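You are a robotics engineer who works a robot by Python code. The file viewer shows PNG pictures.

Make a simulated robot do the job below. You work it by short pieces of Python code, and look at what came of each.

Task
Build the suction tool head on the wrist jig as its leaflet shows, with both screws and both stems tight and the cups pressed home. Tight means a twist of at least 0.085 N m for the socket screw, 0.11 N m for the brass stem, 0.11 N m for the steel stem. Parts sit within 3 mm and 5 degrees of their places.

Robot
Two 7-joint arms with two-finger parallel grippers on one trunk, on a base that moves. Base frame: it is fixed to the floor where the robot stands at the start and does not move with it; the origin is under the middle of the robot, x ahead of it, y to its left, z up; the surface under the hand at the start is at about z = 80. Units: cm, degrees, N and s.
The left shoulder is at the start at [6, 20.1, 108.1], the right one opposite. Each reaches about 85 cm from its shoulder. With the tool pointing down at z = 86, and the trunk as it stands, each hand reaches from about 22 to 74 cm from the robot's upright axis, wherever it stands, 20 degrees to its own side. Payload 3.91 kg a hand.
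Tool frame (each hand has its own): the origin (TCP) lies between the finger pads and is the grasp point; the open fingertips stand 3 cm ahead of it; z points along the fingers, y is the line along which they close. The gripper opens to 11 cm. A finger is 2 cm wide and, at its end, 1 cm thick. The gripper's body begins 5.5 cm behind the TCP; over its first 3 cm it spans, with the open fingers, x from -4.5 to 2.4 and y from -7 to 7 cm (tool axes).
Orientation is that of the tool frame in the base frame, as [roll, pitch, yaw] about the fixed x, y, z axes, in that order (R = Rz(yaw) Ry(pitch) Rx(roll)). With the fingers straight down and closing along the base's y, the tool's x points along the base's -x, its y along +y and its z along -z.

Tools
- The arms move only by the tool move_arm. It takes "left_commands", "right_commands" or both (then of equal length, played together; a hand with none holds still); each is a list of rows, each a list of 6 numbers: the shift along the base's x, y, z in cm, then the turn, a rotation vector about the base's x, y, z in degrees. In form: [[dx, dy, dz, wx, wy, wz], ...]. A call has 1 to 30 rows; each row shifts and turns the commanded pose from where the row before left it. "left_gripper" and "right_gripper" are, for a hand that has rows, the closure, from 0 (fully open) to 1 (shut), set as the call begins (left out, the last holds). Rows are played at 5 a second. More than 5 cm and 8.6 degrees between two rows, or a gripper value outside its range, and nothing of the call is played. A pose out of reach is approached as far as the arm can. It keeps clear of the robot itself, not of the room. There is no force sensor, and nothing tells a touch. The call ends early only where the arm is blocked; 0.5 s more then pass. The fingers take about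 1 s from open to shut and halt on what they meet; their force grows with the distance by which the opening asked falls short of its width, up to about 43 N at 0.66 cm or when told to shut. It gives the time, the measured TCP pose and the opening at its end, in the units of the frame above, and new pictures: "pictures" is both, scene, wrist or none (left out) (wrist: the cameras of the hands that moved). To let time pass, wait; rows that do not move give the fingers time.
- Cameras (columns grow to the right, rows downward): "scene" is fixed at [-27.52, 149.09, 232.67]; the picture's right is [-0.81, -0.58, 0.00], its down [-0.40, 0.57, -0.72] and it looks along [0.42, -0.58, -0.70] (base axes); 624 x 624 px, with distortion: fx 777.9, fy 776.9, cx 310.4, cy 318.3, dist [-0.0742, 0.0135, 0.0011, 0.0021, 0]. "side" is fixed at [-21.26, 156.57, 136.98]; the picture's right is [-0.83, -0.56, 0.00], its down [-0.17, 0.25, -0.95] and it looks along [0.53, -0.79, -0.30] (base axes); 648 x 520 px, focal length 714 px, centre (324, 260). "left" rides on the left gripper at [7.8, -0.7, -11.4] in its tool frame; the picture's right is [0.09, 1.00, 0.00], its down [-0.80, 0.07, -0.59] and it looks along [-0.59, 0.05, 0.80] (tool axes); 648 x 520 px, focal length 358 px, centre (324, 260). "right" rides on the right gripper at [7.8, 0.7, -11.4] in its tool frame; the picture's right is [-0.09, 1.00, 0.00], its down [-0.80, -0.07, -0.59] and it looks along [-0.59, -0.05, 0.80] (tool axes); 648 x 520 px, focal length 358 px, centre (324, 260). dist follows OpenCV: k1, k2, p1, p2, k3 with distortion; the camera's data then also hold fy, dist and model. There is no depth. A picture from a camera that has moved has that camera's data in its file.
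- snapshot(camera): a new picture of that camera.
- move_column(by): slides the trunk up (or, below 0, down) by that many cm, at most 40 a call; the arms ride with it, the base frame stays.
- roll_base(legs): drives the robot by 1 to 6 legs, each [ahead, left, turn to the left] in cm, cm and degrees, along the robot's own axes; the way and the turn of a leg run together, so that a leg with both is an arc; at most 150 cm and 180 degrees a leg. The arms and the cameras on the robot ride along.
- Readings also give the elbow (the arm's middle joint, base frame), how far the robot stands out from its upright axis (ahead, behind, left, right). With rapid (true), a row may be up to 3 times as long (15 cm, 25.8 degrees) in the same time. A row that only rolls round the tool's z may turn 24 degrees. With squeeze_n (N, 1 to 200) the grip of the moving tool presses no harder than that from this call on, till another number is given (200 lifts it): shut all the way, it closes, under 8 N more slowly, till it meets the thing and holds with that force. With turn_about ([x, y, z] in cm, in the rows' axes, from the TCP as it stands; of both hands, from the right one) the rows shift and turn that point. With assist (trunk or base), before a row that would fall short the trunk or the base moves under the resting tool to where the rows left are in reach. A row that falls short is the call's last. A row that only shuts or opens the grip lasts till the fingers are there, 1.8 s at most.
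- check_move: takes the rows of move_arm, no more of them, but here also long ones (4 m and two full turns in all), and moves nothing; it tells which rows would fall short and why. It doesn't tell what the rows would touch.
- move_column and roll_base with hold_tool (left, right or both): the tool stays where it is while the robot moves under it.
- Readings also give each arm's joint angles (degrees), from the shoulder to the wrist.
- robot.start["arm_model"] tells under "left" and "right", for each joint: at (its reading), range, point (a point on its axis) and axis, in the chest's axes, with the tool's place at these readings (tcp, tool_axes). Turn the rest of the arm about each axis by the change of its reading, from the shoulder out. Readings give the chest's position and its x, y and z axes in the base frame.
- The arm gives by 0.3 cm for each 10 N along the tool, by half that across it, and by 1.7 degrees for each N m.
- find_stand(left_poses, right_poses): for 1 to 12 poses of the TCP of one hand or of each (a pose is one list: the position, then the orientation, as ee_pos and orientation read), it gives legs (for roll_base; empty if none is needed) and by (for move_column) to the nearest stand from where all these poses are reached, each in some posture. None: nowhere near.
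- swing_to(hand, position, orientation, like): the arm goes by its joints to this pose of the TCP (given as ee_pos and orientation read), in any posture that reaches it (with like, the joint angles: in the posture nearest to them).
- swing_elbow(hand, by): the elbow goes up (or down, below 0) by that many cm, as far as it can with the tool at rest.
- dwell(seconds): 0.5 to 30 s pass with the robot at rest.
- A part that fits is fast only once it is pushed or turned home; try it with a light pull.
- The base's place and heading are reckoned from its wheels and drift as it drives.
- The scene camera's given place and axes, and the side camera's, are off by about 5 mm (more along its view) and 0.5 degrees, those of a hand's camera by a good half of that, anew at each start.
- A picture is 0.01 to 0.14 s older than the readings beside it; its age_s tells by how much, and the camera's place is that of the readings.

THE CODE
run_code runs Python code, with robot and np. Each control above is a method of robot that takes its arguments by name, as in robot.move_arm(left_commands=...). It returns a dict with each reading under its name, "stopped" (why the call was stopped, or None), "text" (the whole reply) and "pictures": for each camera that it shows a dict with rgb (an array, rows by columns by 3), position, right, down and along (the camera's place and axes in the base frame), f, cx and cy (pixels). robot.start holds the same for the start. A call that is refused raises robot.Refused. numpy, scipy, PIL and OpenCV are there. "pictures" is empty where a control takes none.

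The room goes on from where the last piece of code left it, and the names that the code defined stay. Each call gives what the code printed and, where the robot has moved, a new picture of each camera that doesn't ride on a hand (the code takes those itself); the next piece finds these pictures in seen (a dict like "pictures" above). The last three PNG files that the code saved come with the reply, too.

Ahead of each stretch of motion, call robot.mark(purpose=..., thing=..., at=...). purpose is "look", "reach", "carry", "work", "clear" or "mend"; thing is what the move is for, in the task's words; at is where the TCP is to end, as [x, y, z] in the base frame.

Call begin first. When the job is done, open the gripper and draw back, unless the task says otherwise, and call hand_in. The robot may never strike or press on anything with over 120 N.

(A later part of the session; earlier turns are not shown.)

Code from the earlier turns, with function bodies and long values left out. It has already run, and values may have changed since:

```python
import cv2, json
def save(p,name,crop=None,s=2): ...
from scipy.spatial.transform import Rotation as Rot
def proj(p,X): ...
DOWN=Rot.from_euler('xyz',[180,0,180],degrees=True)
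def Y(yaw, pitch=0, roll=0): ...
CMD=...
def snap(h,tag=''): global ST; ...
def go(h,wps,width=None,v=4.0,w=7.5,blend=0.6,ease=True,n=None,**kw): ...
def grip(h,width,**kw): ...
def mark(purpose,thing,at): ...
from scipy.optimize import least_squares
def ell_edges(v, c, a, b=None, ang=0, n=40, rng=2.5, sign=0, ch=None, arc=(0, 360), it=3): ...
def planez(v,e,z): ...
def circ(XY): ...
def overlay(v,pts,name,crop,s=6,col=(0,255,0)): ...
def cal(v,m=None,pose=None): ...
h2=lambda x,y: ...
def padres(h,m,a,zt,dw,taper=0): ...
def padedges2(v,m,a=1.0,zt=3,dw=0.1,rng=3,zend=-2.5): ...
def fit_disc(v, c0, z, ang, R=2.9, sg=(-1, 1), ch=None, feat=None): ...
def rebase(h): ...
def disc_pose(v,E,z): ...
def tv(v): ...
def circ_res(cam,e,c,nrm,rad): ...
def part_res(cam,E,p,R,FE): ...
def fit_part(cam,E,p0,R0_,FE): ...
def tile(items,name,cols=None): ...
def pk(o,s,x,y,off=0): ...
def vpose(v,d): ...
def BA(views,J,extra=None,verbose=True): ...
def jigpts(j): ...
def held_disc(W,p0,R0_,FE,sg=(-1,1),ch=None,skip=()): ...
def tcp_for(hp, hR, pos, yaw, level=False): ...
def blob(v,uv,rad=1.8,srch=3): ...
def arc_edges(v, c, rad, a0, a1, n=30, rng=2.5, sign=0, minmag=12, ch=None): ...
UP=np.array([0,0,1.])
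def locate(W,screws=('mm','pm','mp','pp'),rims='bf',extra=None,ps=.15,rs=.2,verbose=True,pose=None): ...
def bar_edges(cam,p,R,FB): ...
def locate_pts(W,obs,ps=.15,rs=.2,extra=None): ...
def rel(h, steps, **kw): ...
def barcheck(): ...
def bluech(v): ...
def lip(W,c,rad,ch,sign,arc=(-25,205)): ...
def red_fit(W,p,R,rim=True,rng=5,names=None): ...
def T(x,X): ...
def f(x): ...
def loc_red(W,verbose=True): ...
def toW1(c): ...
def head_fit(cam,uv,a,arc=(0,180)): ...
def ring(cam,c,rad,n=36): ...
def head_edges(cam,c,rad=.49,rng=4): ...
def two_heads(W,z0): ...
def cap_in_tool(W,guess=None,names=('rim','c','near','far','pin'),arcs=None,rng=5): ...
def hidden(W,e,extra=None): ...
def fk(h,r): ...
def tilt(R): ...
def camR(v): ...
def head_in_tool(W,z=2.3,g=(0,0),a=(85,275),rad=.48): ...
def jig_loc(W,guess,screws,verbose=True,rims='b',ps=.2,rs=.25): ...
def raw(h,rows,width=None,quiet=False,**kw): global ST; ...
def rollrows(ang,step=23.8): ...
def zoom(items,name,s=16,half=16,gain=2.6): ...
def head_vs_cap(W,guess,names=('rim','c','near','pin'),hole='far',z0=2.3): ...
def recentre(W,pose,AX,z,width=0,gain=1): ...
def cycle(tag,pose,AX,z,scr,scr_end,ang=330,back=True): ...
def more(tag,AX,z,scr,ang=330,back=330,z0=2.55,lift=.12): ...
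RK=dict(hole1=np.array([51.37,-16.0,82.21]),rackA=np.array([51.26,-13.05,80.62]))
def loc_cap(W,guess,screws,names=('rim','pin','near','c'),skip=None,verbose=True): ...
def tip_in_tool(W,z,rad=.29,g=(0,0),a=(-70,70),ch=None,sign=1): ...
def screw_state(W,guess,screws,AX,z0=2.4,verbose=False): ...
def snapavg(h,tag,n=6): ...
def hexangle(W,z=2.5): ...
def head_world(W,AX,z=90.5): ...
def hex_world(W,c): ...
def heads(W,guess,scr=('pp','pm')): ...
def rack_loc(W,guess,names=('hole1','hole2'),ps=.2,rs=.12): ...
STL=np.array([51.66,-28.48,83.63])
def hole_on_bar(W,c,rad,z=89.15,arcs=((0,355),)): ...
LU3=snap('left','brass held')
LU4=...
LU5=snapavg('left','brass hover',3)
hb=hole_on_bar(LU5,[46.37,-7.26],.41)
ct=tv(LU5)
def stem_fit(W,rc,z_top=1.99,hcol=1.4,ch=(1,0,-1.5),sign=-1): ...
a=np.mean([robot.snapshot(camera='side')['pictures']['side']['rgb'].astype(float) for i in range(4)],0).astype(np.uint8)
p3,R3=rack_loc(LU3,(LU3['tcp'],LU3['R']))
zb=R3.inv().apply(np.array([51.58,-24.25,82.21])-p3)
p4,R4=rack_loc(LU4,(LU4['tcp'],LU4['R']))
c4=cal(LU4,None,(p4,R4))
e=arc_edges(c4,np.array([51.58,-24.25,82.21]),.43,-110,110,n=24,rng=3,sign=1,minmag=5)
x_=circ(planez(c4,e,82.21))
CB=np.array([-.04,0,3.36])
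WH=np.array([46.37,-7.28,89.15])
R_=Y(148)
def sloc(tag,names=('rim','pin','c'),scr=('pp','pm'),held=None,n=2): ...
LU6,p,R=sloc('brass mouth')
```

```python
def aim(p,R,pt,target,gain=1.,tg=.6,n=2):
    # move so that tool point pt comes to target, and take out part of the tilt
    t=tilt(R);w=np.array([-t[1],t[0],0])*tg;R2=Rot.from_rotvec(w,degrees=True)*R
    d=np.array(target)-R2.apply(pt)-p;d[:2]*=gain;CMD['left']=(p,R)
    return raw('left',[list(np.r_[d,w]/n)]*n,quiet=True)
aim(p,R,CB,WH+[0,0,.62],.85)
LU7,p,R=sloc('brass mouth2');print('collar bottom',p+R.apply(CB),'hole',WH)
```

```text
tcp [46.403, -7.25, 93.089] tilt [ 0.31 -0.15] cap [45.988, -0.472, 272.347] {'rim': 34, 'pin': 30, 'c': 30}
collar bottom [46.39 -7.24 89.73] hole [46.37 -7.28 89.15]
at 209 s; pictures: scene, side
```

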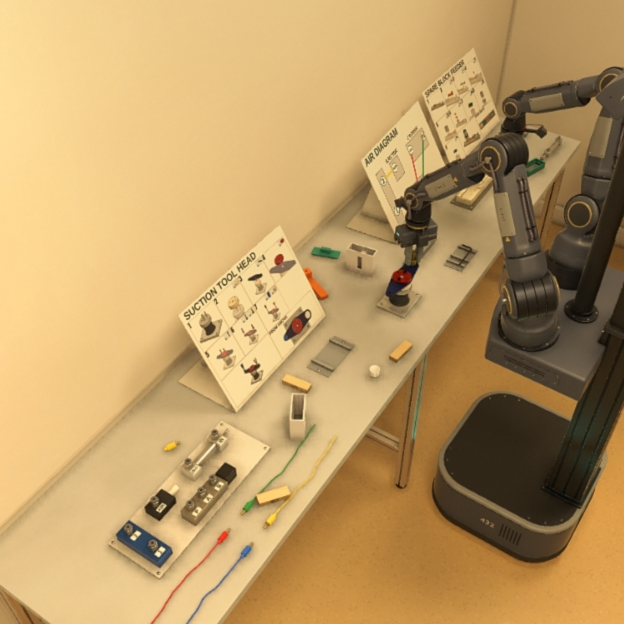

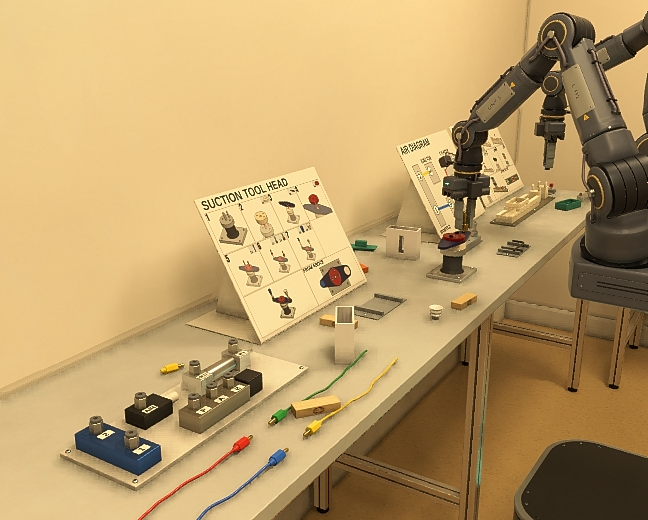

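```python
aim(p,R,CB,WH+[0,0,.2],.7,tg=0)
LU8,p,R=sloc('brass on thread');print('collar bottom',p+R.apply(CB),'hole',WH,stem_fit(LU8,1.08,3.36-1.45,1.45))
tile([(LU7,(285,155,365,285),6),(LU8,(285,155,365,285),6)],'a.png')
```

```text
tcp [46.362, -7.279, 92.915] tilt [ 0.24 -0.1 ] cap [45.991, -0.465, 272.461] {'rim': 34, 'pin': 30, 'c': 30}
collar bottom [46.34 -7.26 89.55] hole [46.37 -7.28 89.15] (array([-0.08,  0.01,  1.06]), np.float64(0.76), 39, 28)
at 210 s; pictures: scene, side, a.png
```

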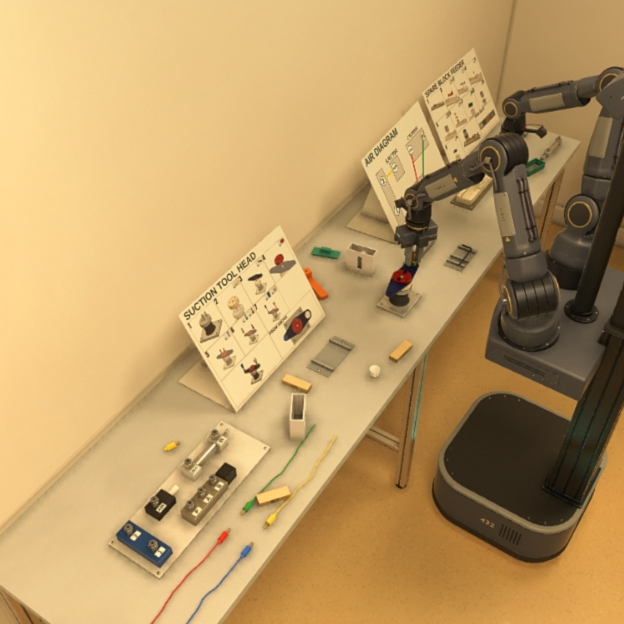

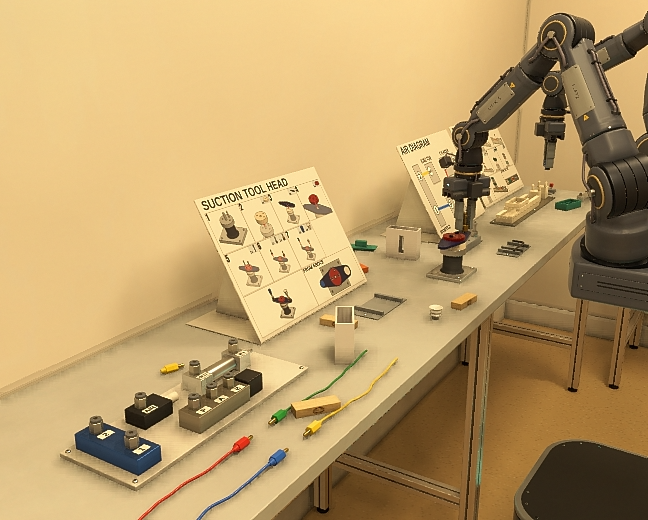

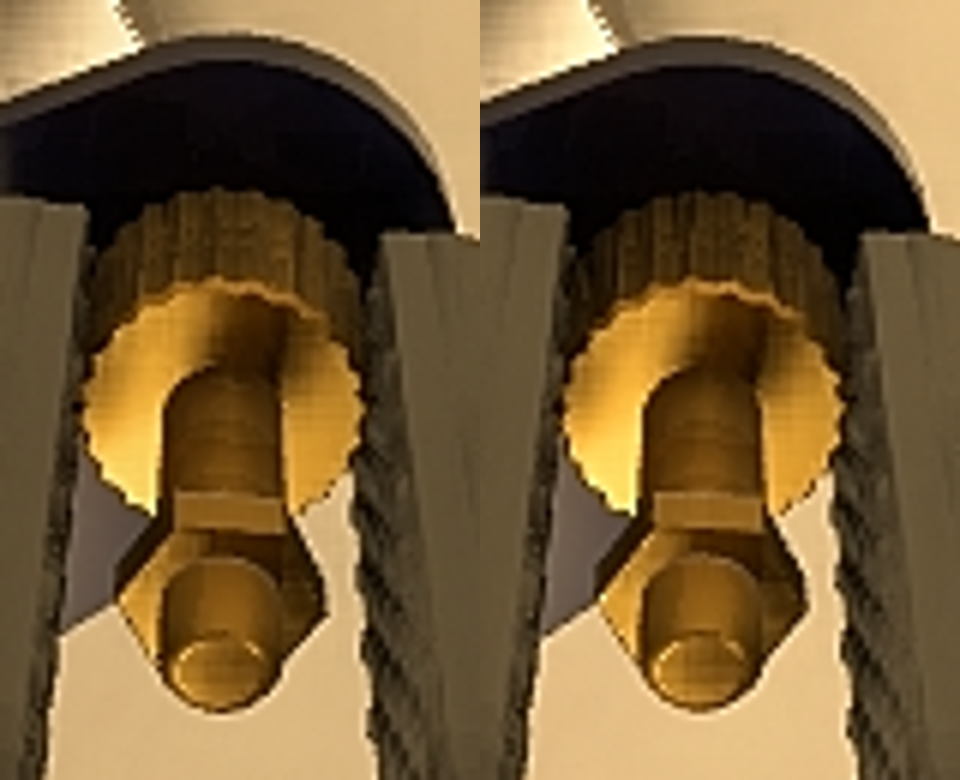

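```python
r=raw('left',rollrows(-345))
LU9,p,R=sloc('brass stroke1');print('collar bottom',p+R.apply(CB),stem_fit(LU9,1.08,3.36-1.45,1.45))
tile([(LU8,(285,155,365,285),6),(LU9,(285,155,365,285),6)],'a.png')
```

```text
left t 213.6 pos [46.32 -7.31 92.79] err [-0.07 -0.03  0.08] rot err [-0.03  0.05  0.08] w 2.09 q [7.5, 49.0, 39.9, 101.4, -56.1, 62.6, -134.5]
tcp [46.392, -7.258, 92.847] tilt [0.07 0.03] cap [45.989, -0.439, 272.586] {'rim': 60, 'pin': 30, 'c': 30}
collar bottom [46.36 -7.24 89.49] (array([-0.09,  0.01,  1.07]), np.float64(0.52), 40, 28)
at 214 s; pictures: scene, side, a.png
```

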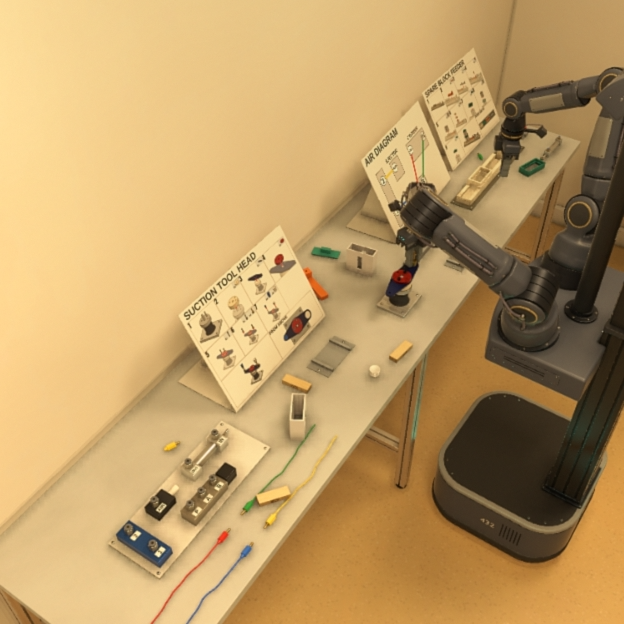

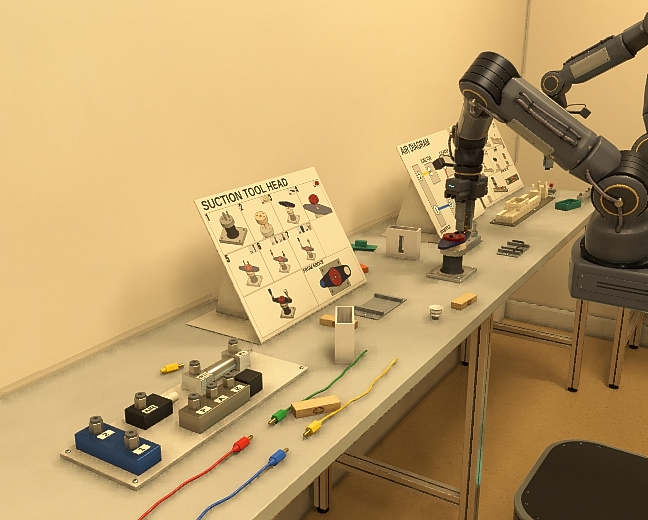

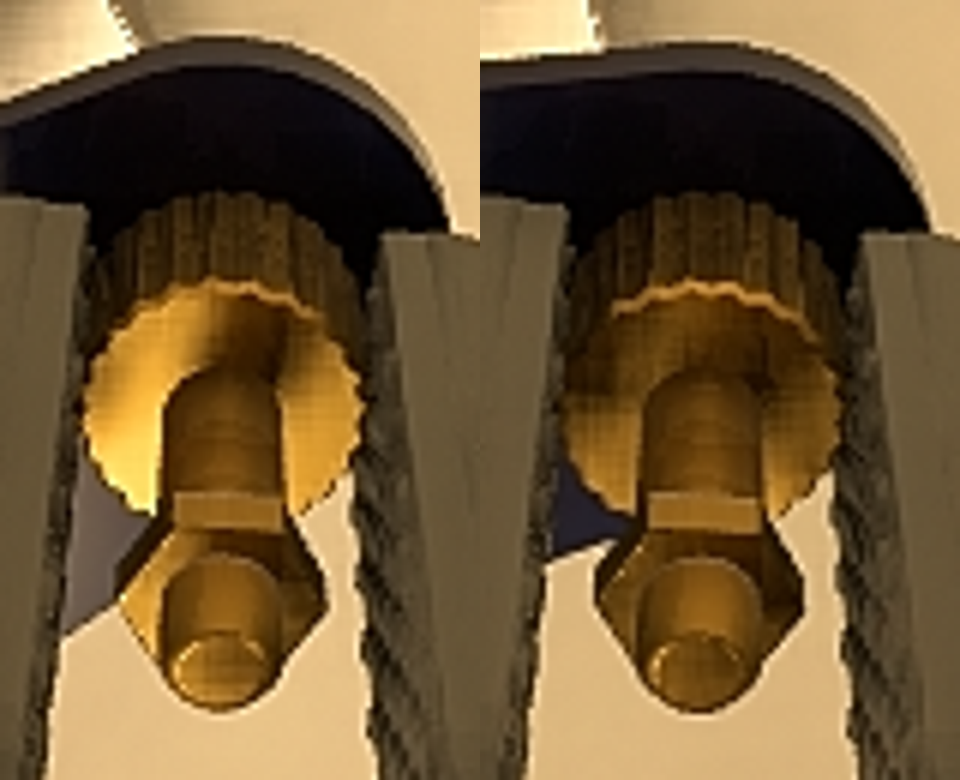

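```python
zb=p[2]
r=raw('left',[[0,0,.4,0,0,0]])
W,p,R=sloc('brass pull');print('rise',p[2]-zb,stem_fit(W,1.08,3.36-1.45,1.45))
```

```text
left t 214.0 pos [46.33 -7.31 92.8 ] err [-0.06 -0.03 -0.31] rot err [0.1  0.12 0.08] w 2.09 q [7.4, 49.0, 39.9, 101.4, -55.9, 62.8, -134.5]
tcp [46.397, -7.283, 92.83] tilt [0.03 0.06] cap [45.984, -0.458, 272.628] {'rim': 60, 'pin': 30, 'c': 30}
rise -0.01637684879490564 (array([-0.09,  0.01,  1.06]), np.float64(0.48), 40, 28)
at 214 s; pictures: scene, side
```

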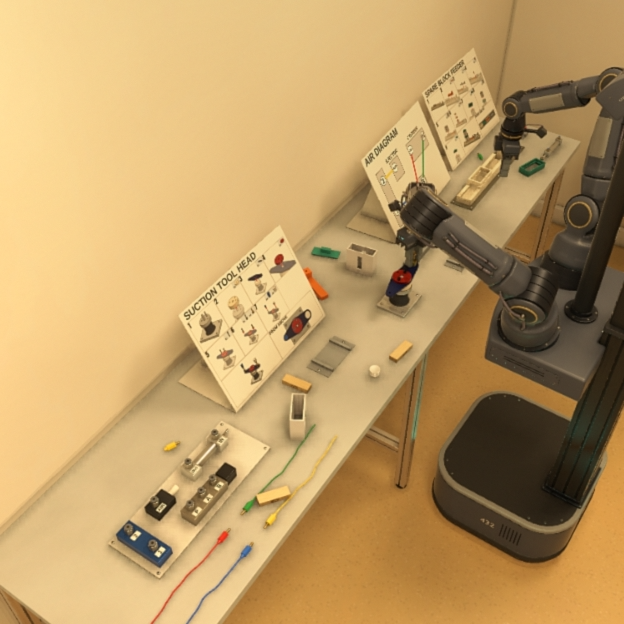

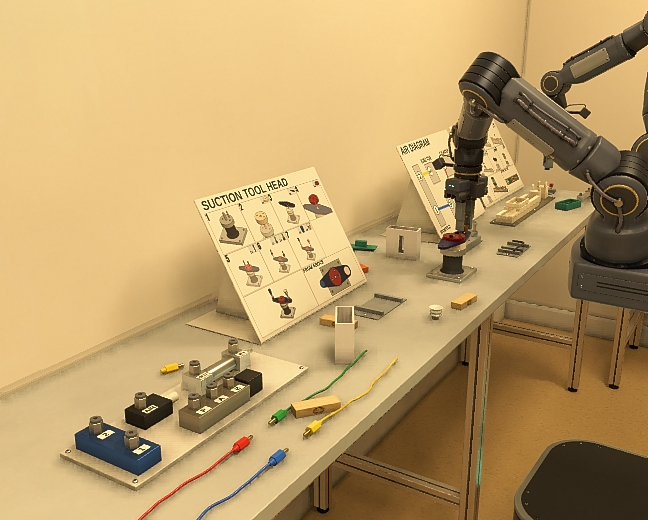

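```python
def stem_stroke(tag,H,z,wopen,sq,rc,ang=345,back=345,names=('rim','pin','c'),scr=('pp','pm'),held=None,fit=None):
    grip('left',wopen,quiet=True)
    raw('left',rollrows(back),quiet=True)
    W,p,R=sloc(tag+' back',names,scr,held)
    recentre(None,(p,R),H[:2],z);A=snap('left',tag+' grip')
    raw('left',rollrows(-ang));B,p,R=sloc(tag+' end',names,scr,held)
    return W,A,B,p,R
def stem_height(W,H,rc,**kw):
    p,R=W['pose'];zt=p[2]-(H[2]+1.6);x,sd,n1,n2=stem_fit(W,rc,zt,1.45,**kw);c=cal(W,None,(p,R));X=p+R.apply([x[0],x[1],zt+.7]);d=X-c['position']
    t=((H[:2]-c['position'][:2])@d[:2])/(d[:2]@d[:2]);Xa=c['position']+t*d;return round(Xa[2]-.75-H[2],3),x,sd
print('gap',stem_height(W,WH,1.08))
W2,A2,B2,p,R=stem_stroke('brass 2',WH,92.68,3.0,25,1.08);print('gap',stem_height(W2,WH,1.08),stem_height(B2,WH,1.08))
W3,A3,B3,p,R=stem_stroke('brass 3',WH,92.58,3.0,25,1.08);print('gap',stem_height(W3,WH,1.08),stem_height(B3,WH,1.08))
tile([(w,(290,175,360,290),5) for w in(A2,B2,A3,B3)],'a.png')
```

```text
gap (np.float64(0.438), array([-0.19,  0.01,  1.08]), np.float64(0.49))
tcp [46.431, -7.482, 93.056] tilt [ 0.17 -0.14] cap [45.982, -0.472, 272.412] {'rim': 31, 'pin': 30, 'c': 28}
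left t 222.7 pos [46.16 -7.15 92.71] err [-0.21  0.13  0.03] rot err [0.17 0.17 0.17] w 2.06 q [7.2, 49.1, 39.3, 101.5, -55.8, 62.3, -135.0]
tcp [46.319, -7.277, 92.613] tilt [-0.26  0.1 ] cap [45.988, -0.463, 272.167] {'rim': 60, 'pin': 30, 'c': 30}
gap (np.float64(0.285), array([-0.24, -0.08,  1.05]), np.float64(0.83)) (np.float64(0.399), array([-0.08,  0.  ,  1.07]), np.float64(0.54))
tcp [46.312, -7.222, 92.678] tilt [0.04 0.13] cap [45.986, -0.48, 272.49] {'rim': 31, 'pin': 30, 'c': 25}
left t 231.8 pos [46.17 -7.11 92.51] err [-0.2   0.17 -0.07] rot err [-0.03 -0.22 -0.31] w 2.04 q [7.5, 49.3, 39.5, 101.4, -56.2, 62.3, -135.0]
tcp [46.377, -7.269, 92.484] tilt [-0.03  0.05] cap [45.983, -0.458, 272.543] {'rim': 59, 'pin': 30, 'c': 30}
gap (np.float64(0.32), array([-0.01,  0.02,  1.07]), np.float64(0.61)) (np.float64(0.205), array([-0.03,  0.01,  1.05]), np.float64(0.51))
at 232 s; pictures: scene, side, a.png
```

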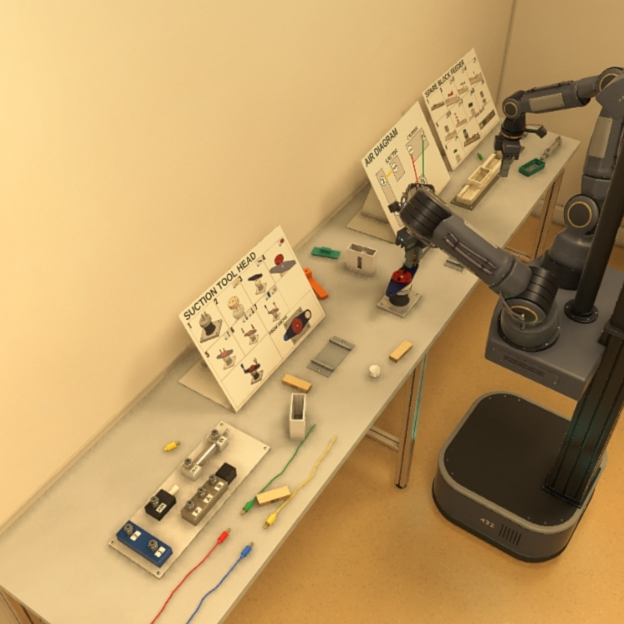

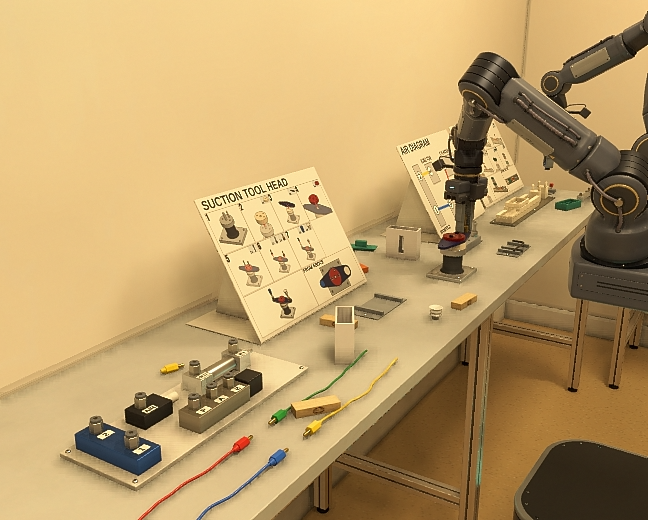

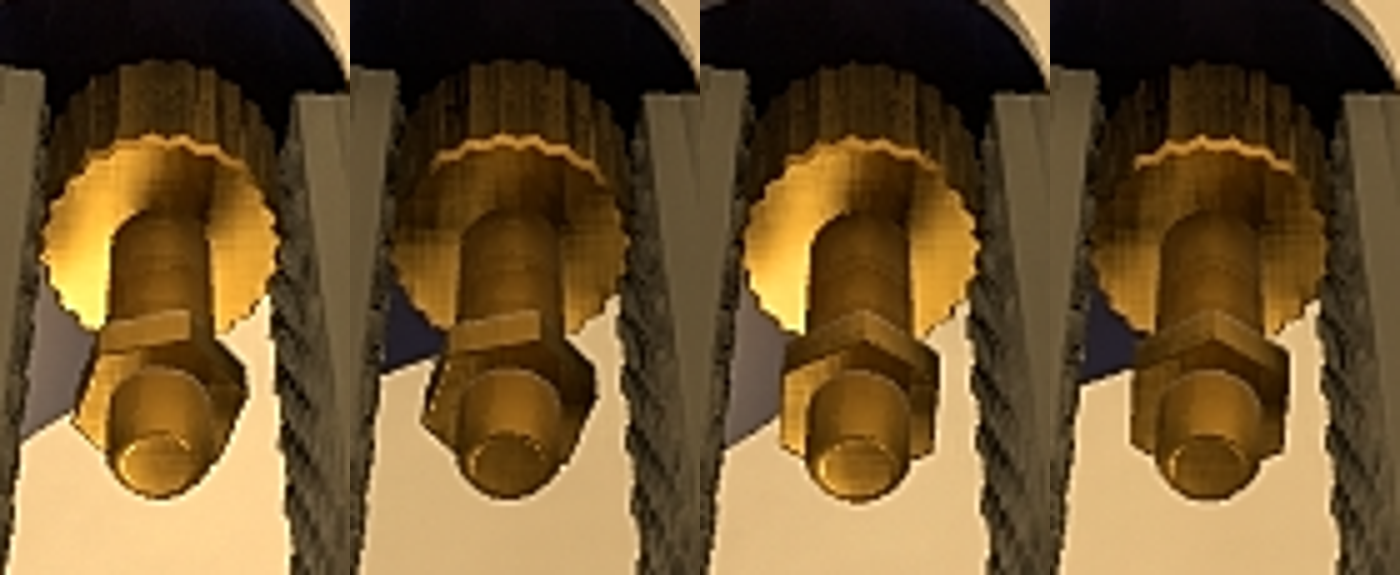

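```python
W4,A4,B4,p,R=stem_stroke('brass 4',WH,92.5,3.0,25,1.08);print('gap',stem_height(W4,WH,1.08),stem_height(B4,WH,1.08))
tile([(w,(290,175,360,290),6) for w in(W4,A4,B4)],'a.png')
```

```text
tcp [46.366, -7.289, 92.718] tilt [-0.1   0.04] cap [45.985, -0.474, 272.698] {'rim': 31, 'pin': 30, 'c': 27}
left t 240.9 pos [46.37 -7.18 92.41] err [ 0.    0.1  -0.09] rot err [ 0.32 -0.36  0.16] w 2.06 q [6.6, 49.2, 38.7, 101.4, -55.9, 62.1, -134.2]
tcp [46.391, -7.286, 92.457] tilt [0.07 0.34] cap [45.99, -0.457, 272.42] {'rim': 61, 'pin': 30, 'c': 30}
gap (np.float64(0.195), array([-0.02, -0.04,  1.07]), np.float64(0.46)) (np.float64(0.185), array([-0.04,  0.01,  1.05]), np.float64(0.61))
at 241 s; pictures: scene, side, a.png
```

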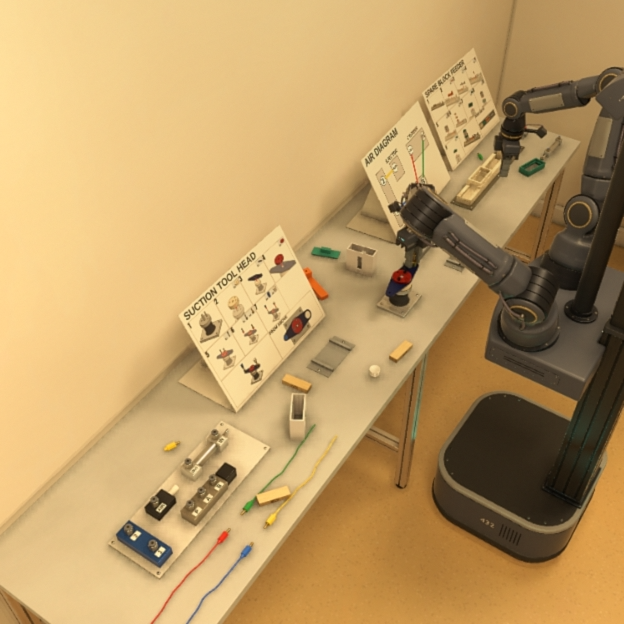

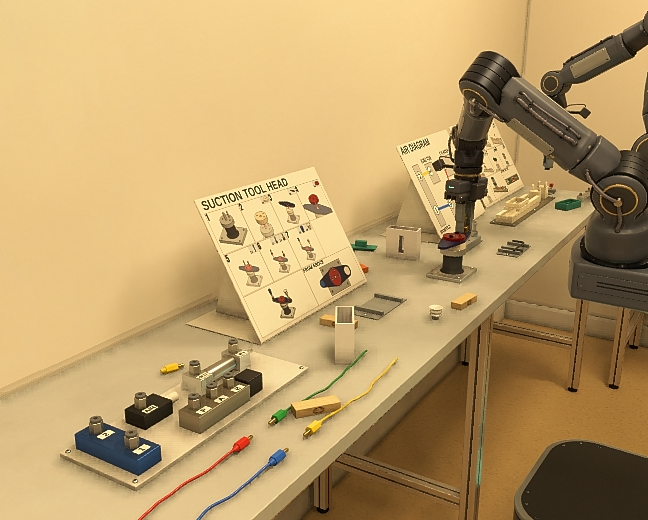

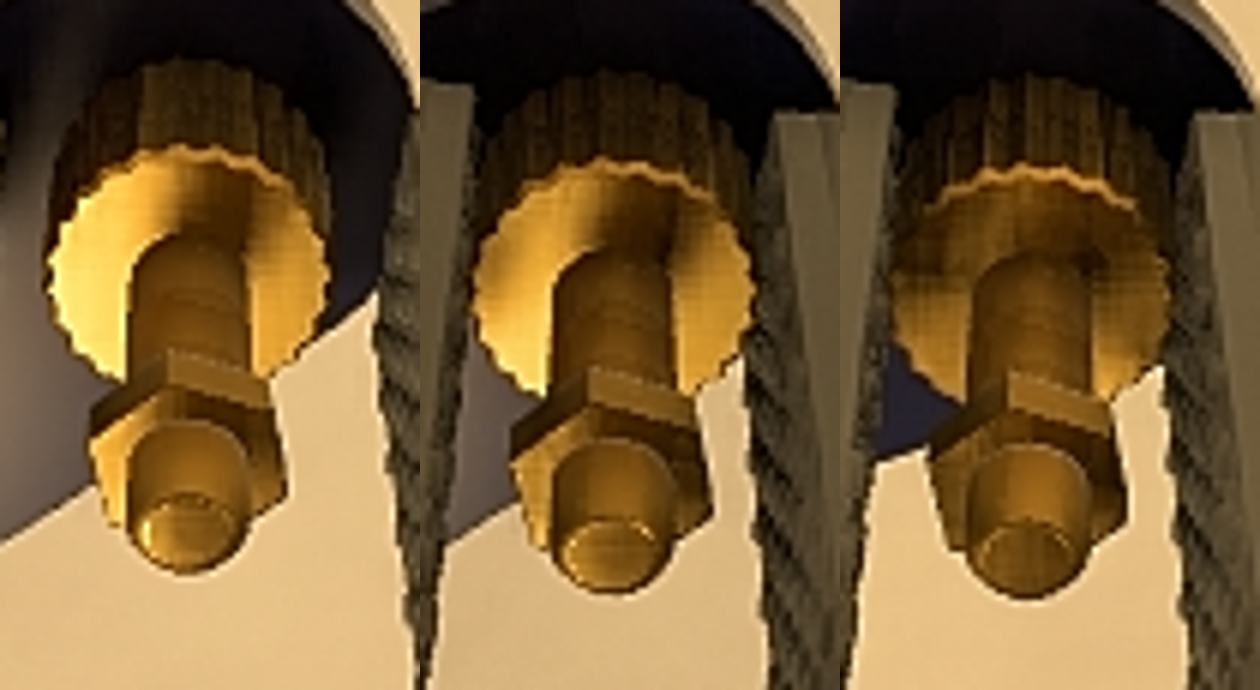

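```python
W5,A5,B5,p,R=stem_stroke('brass 5',WH,92.45,3.0,25,1.08);print('gap',stem_height(W5,WH,1.08),stem_height(B5,WH,1.08))
tile([(w,(290,175,360,290),6) for w in(W5,A5,B5)],'a.png')
```

```text
tcp [46.374, -7.306, 92.351] tilt [-0.14  0.04] cap [45.995, -0.468, 272.471] {'rim': 29, 'pin': 30, 'c': 26}
left t 250.5 pos [46.35 -7.19 92.51] err [-0.02  0.09  0.06] rot err [ 0.13 -0.32  0.13] w 2.07 q [7.3, 49.2, 39.3, 101.5, -56.1, 62.1, -134.6]
tcp [46.408, -7.305, 92.539] tilt [0.1  0.09] cap [45.993, -0.466, 272.139] {'rim': 60, 'pin': 30, 'c': 30}
gap (np.float64(0.144), array([-0.01, -0.04,  1.06]), np.float64(0.44)) (np.float64(0.208), array([-0.08,  0.  ,  1.05]), np.float64(0.44))
at 250 s; pictures: scene, side, a.png
```

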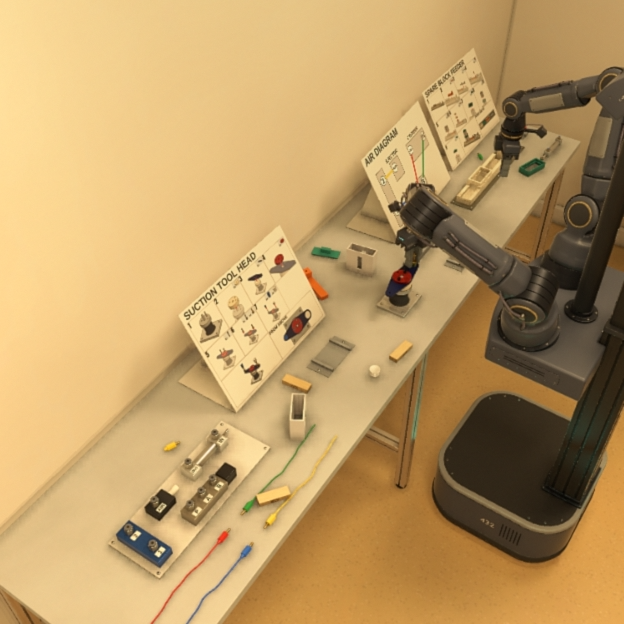

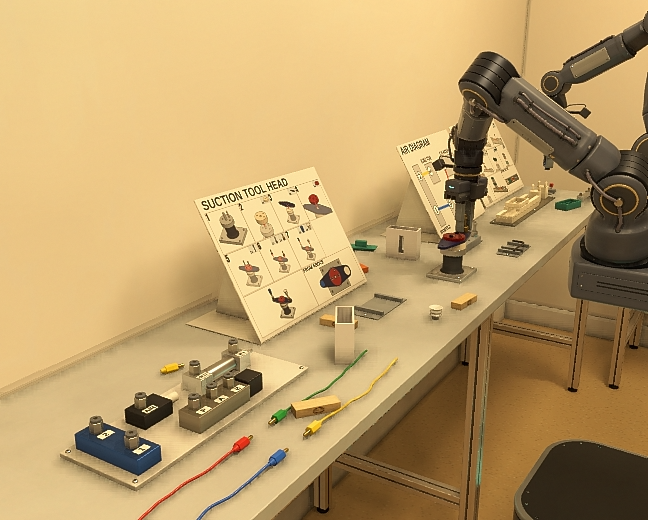

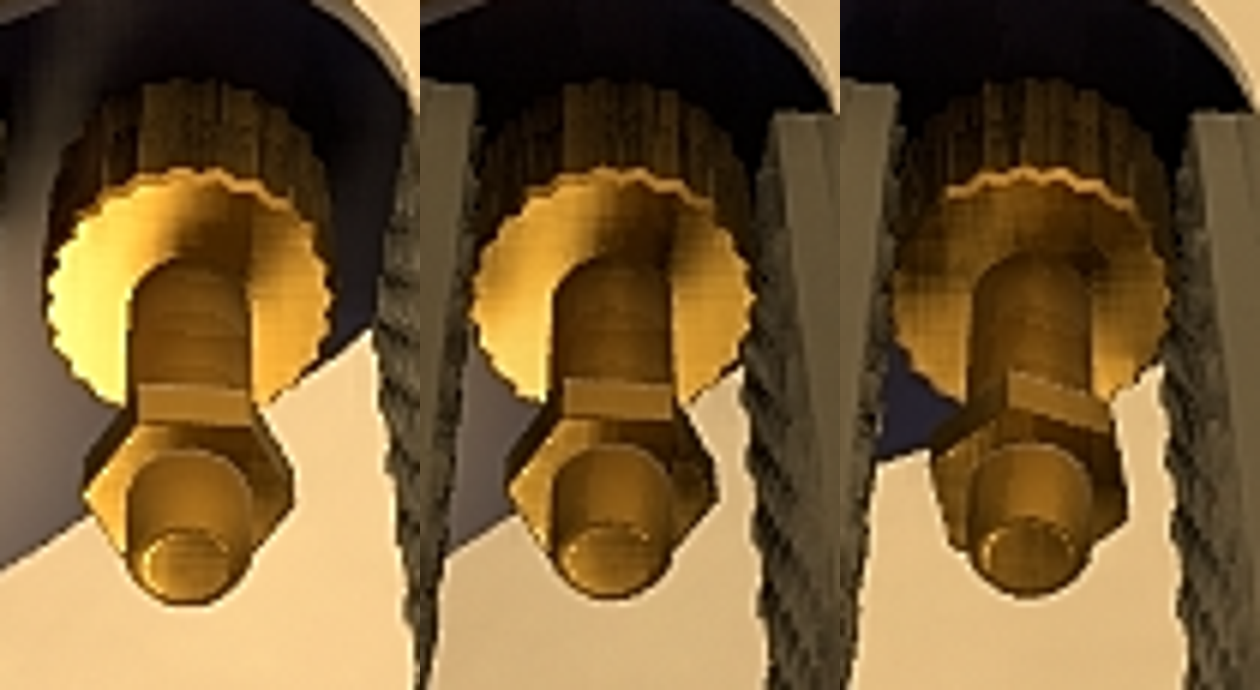

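```python
yawof=lambda R:(R*DOWN.inv()).as_euler('zyx',degrees=True)[0]
mark('clear','brass stem',(WH[0],WH[1]-1,99))
grip('left',3.4,quiet=True)
C5,p,R=sloc('brass open');print('yaw held',yawof(B5['pose'][1]),'open',yawof(R),stem_height(C5,WH,1.08))
CMD['left']=(p,CMD['left'][1]);c0=p;y0=yawof(CMD['left'][1])
mark('reach','steel stem',STL+[0,0,1.95])
r=go('left',[(c0+[0,0,5.3],Y(y0+14)),((50.5,-22,98),Y(250)),((STL[0],STL[1],91.5),Y(271.5))],w=8.2,blend=.45)
LV=snapavg('left','steel pre',2)
RK['hole3']=np.array([51.58,-24.25,82.21])
def rack_loc(W,guess,names=('hole1','hole2','hole3'),ps=.2,rs=.12):
    g=cal(W,None,guess);ob=[]
    for n in names:
        uv=proj(g,RK[n])
        if uv[1]<10: continue
        rr=np.linalg.norm(proj(g,RK[n]+[.43 if n=='hole3' else .33,0,0])-uv)
        e=ell_edges(W,uv,rr,sign=1,rng=rr*.8);ob.append((RK[n],np.array(cv2.fitEllipse(e.astype(np.float32))[0]),.25))
    return locate_pts(W,ob,ps=ps,rs=rs)
p,R=rack_loc(LV,(LV['tcp'],LV['R']));lv=cal(LV,None,(p,R));print(p,tilt(R))
overlay(LV,[ring(lv,STL,.9),ring(lv,STL-[0,0,1.42],.9),ring(lv,STL+[0,0,3.17],.2)],'a.png',(285,110,375,230),8)
```

```text
tcp [46.391, -7.125, 92.438] tilt [0.03 0.11] cap [45.991, -0.476, 272.445] {'rim': 45, 'pin': 30, 'c': 30}
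yaw held 163.2493656017057 open 163.23273133523875 (np.float64(0.147), array([0.03, 0.15, 1.05]), np.float64(0.53))
left t 254.7 pos [ 51.5  -28.41  91.39] err [-0.16  0.07 -0.11] rot err [0.19 0.21 0.4 ] w 3.48 q [-28.7, 71.1, 19.2, 59.9, -36.8, 68.7, -31.2]
d [0.045, -0.127, 0.024, -0.007, -0.003, -0.001] res [0. 0.]
[ 51.54 -28.54  91.41] [-0.2   0.19]
at 255 s; pictures: scene, side, a.png
```

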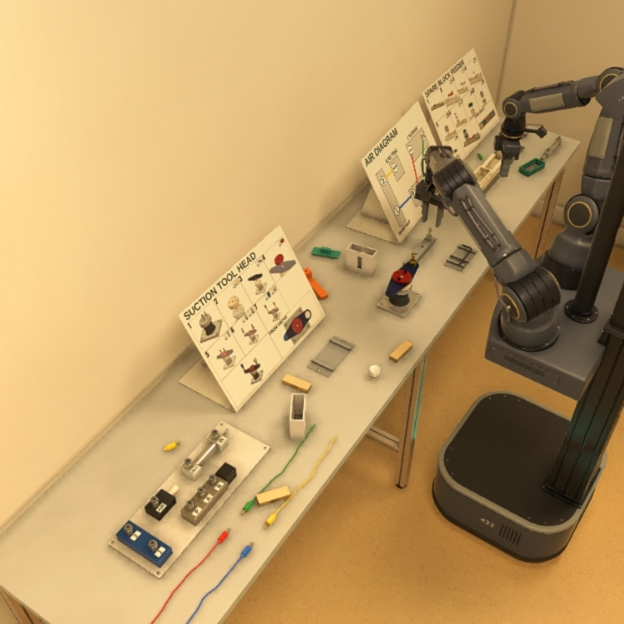

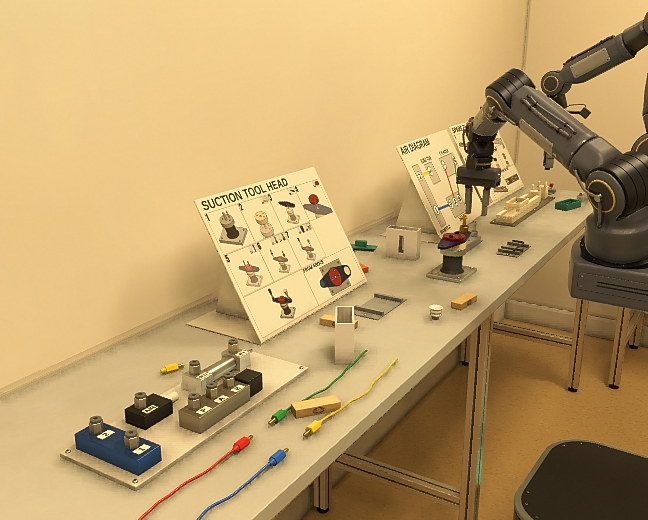

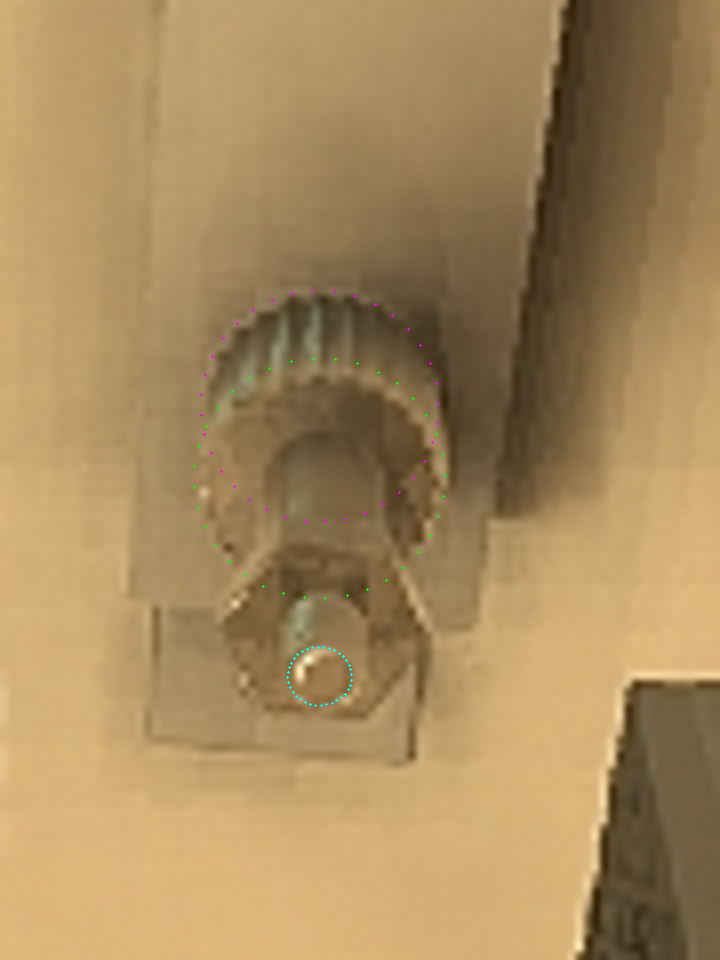

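```python
STL=np.array([51.69,-28.50,83.65])
CMD['left']=(p,R)
r=go('left',[(STL+[0,0,5.5],Y(271.5)),(STL+[0,0,1.92],Y(271.5))],v=2,blend=.45)
LV2=snapavg('left','steel open',2);p,R=rack_loc(LV2,CMD['left']);c=R.inv().apply(STL-p);print(c,tilt(R))
ct=tv(LV2)
overlay(LV2,[ring(ct,c,.9),ring(ct,c+[0,0,1.44],.9),ring(ct,c+[0,0,-3.15],.2)],'a.png',(280,170,370,290),8)
```

```text
left t 256.2 pos [ 51.57 -28.46  85.71] err [-0.12  0.04  0.14] rot err [ 0.29  0.31 -0.2 ] w 3.48 q [-27.5, 76.2, 17.4, 60.6, -38.4, 62.7, -31.1]
d [-0.017, 0.053, -0.014, 0.001, 0.0, 0.0] res [-0. -0.]
[-0.11  0.15  2.04] [-0.31  0.29]
at 256 s; pictures: scene, side, a.png
```

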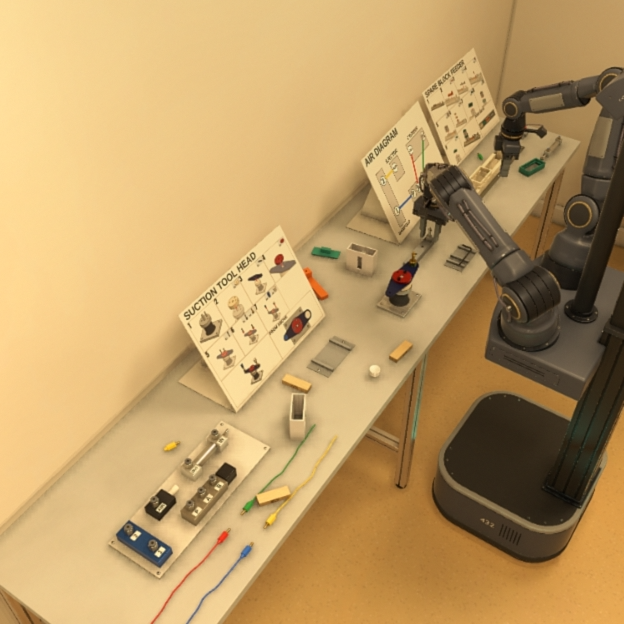

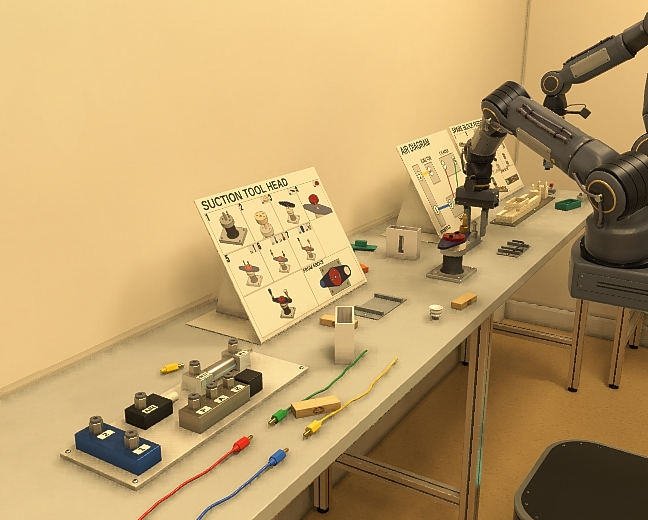

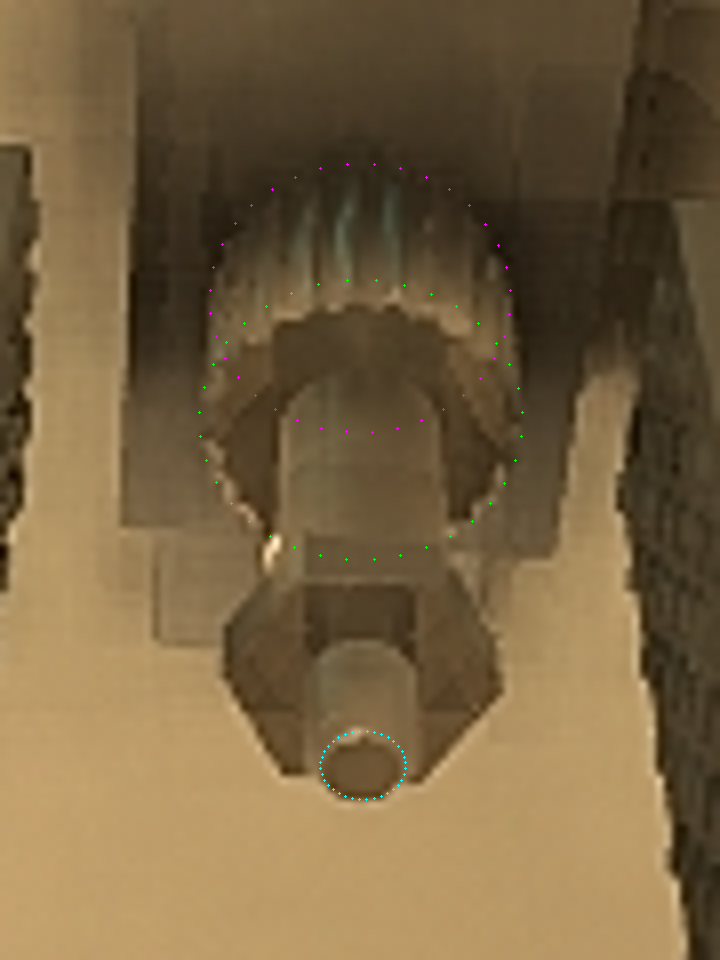

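```python
CMD['left']=(p,R);d=R.apply([-.11,.14,.05]);t=tilt(R)
r=raw('left',[[*d,-t[1]*.5,t[0]*.5,0]],width=0,squeeze_n=32)
LV3=snapavg('left','steel held',2)
NH=np.array([45.61,6.69,89.15])
if 1.5<r['left_width']<1.9:
    mark('carry','steel stem',(NH[0],NH[1],92.5))
    c0=CMD['left'][0]
    r=go('left',[(c0+[0,0,2.8],Y(271.5))],v=1.5,blend=.35,quiet=True)
    LV4=snapavg('left','steel lifted',2)
    r=go('left',[(c0+[0,5,12],Y(345)),((51,-3,99.5),Y(65)),((46.5,5.5,98.3),Y(130)),((NH[0],NH[1],96.0),Y(148))],w=8.4,blend=.5)
LV5=snapavg('left','steel hover',3);tile([(LV4,(275,110,375,295),4),(LV5,(260,0,530,295),3.6)],'a.png')
```

```text
left t 257.4 pos [ 51.71 -28.47  85.64] err [ 0.01  0.04 -0.  ] rot err [-0.14 -0.55 -0.  ] w 1.66 q [-27.6, 76.2, 17.2, 60.6, -38.6, 62.2, -31.0]
left t 265.8 pos [45.85  6.77 95.99] err [ 0.24  0.08 -0.01] rot err [-0.09  0.41 -0.2 ] w 1.64 q [-32.2, 32.8, -37.1, 106.1, -1.1, 46.9, 148.6]
at 266 s; pictures: scene, side, a.png
```

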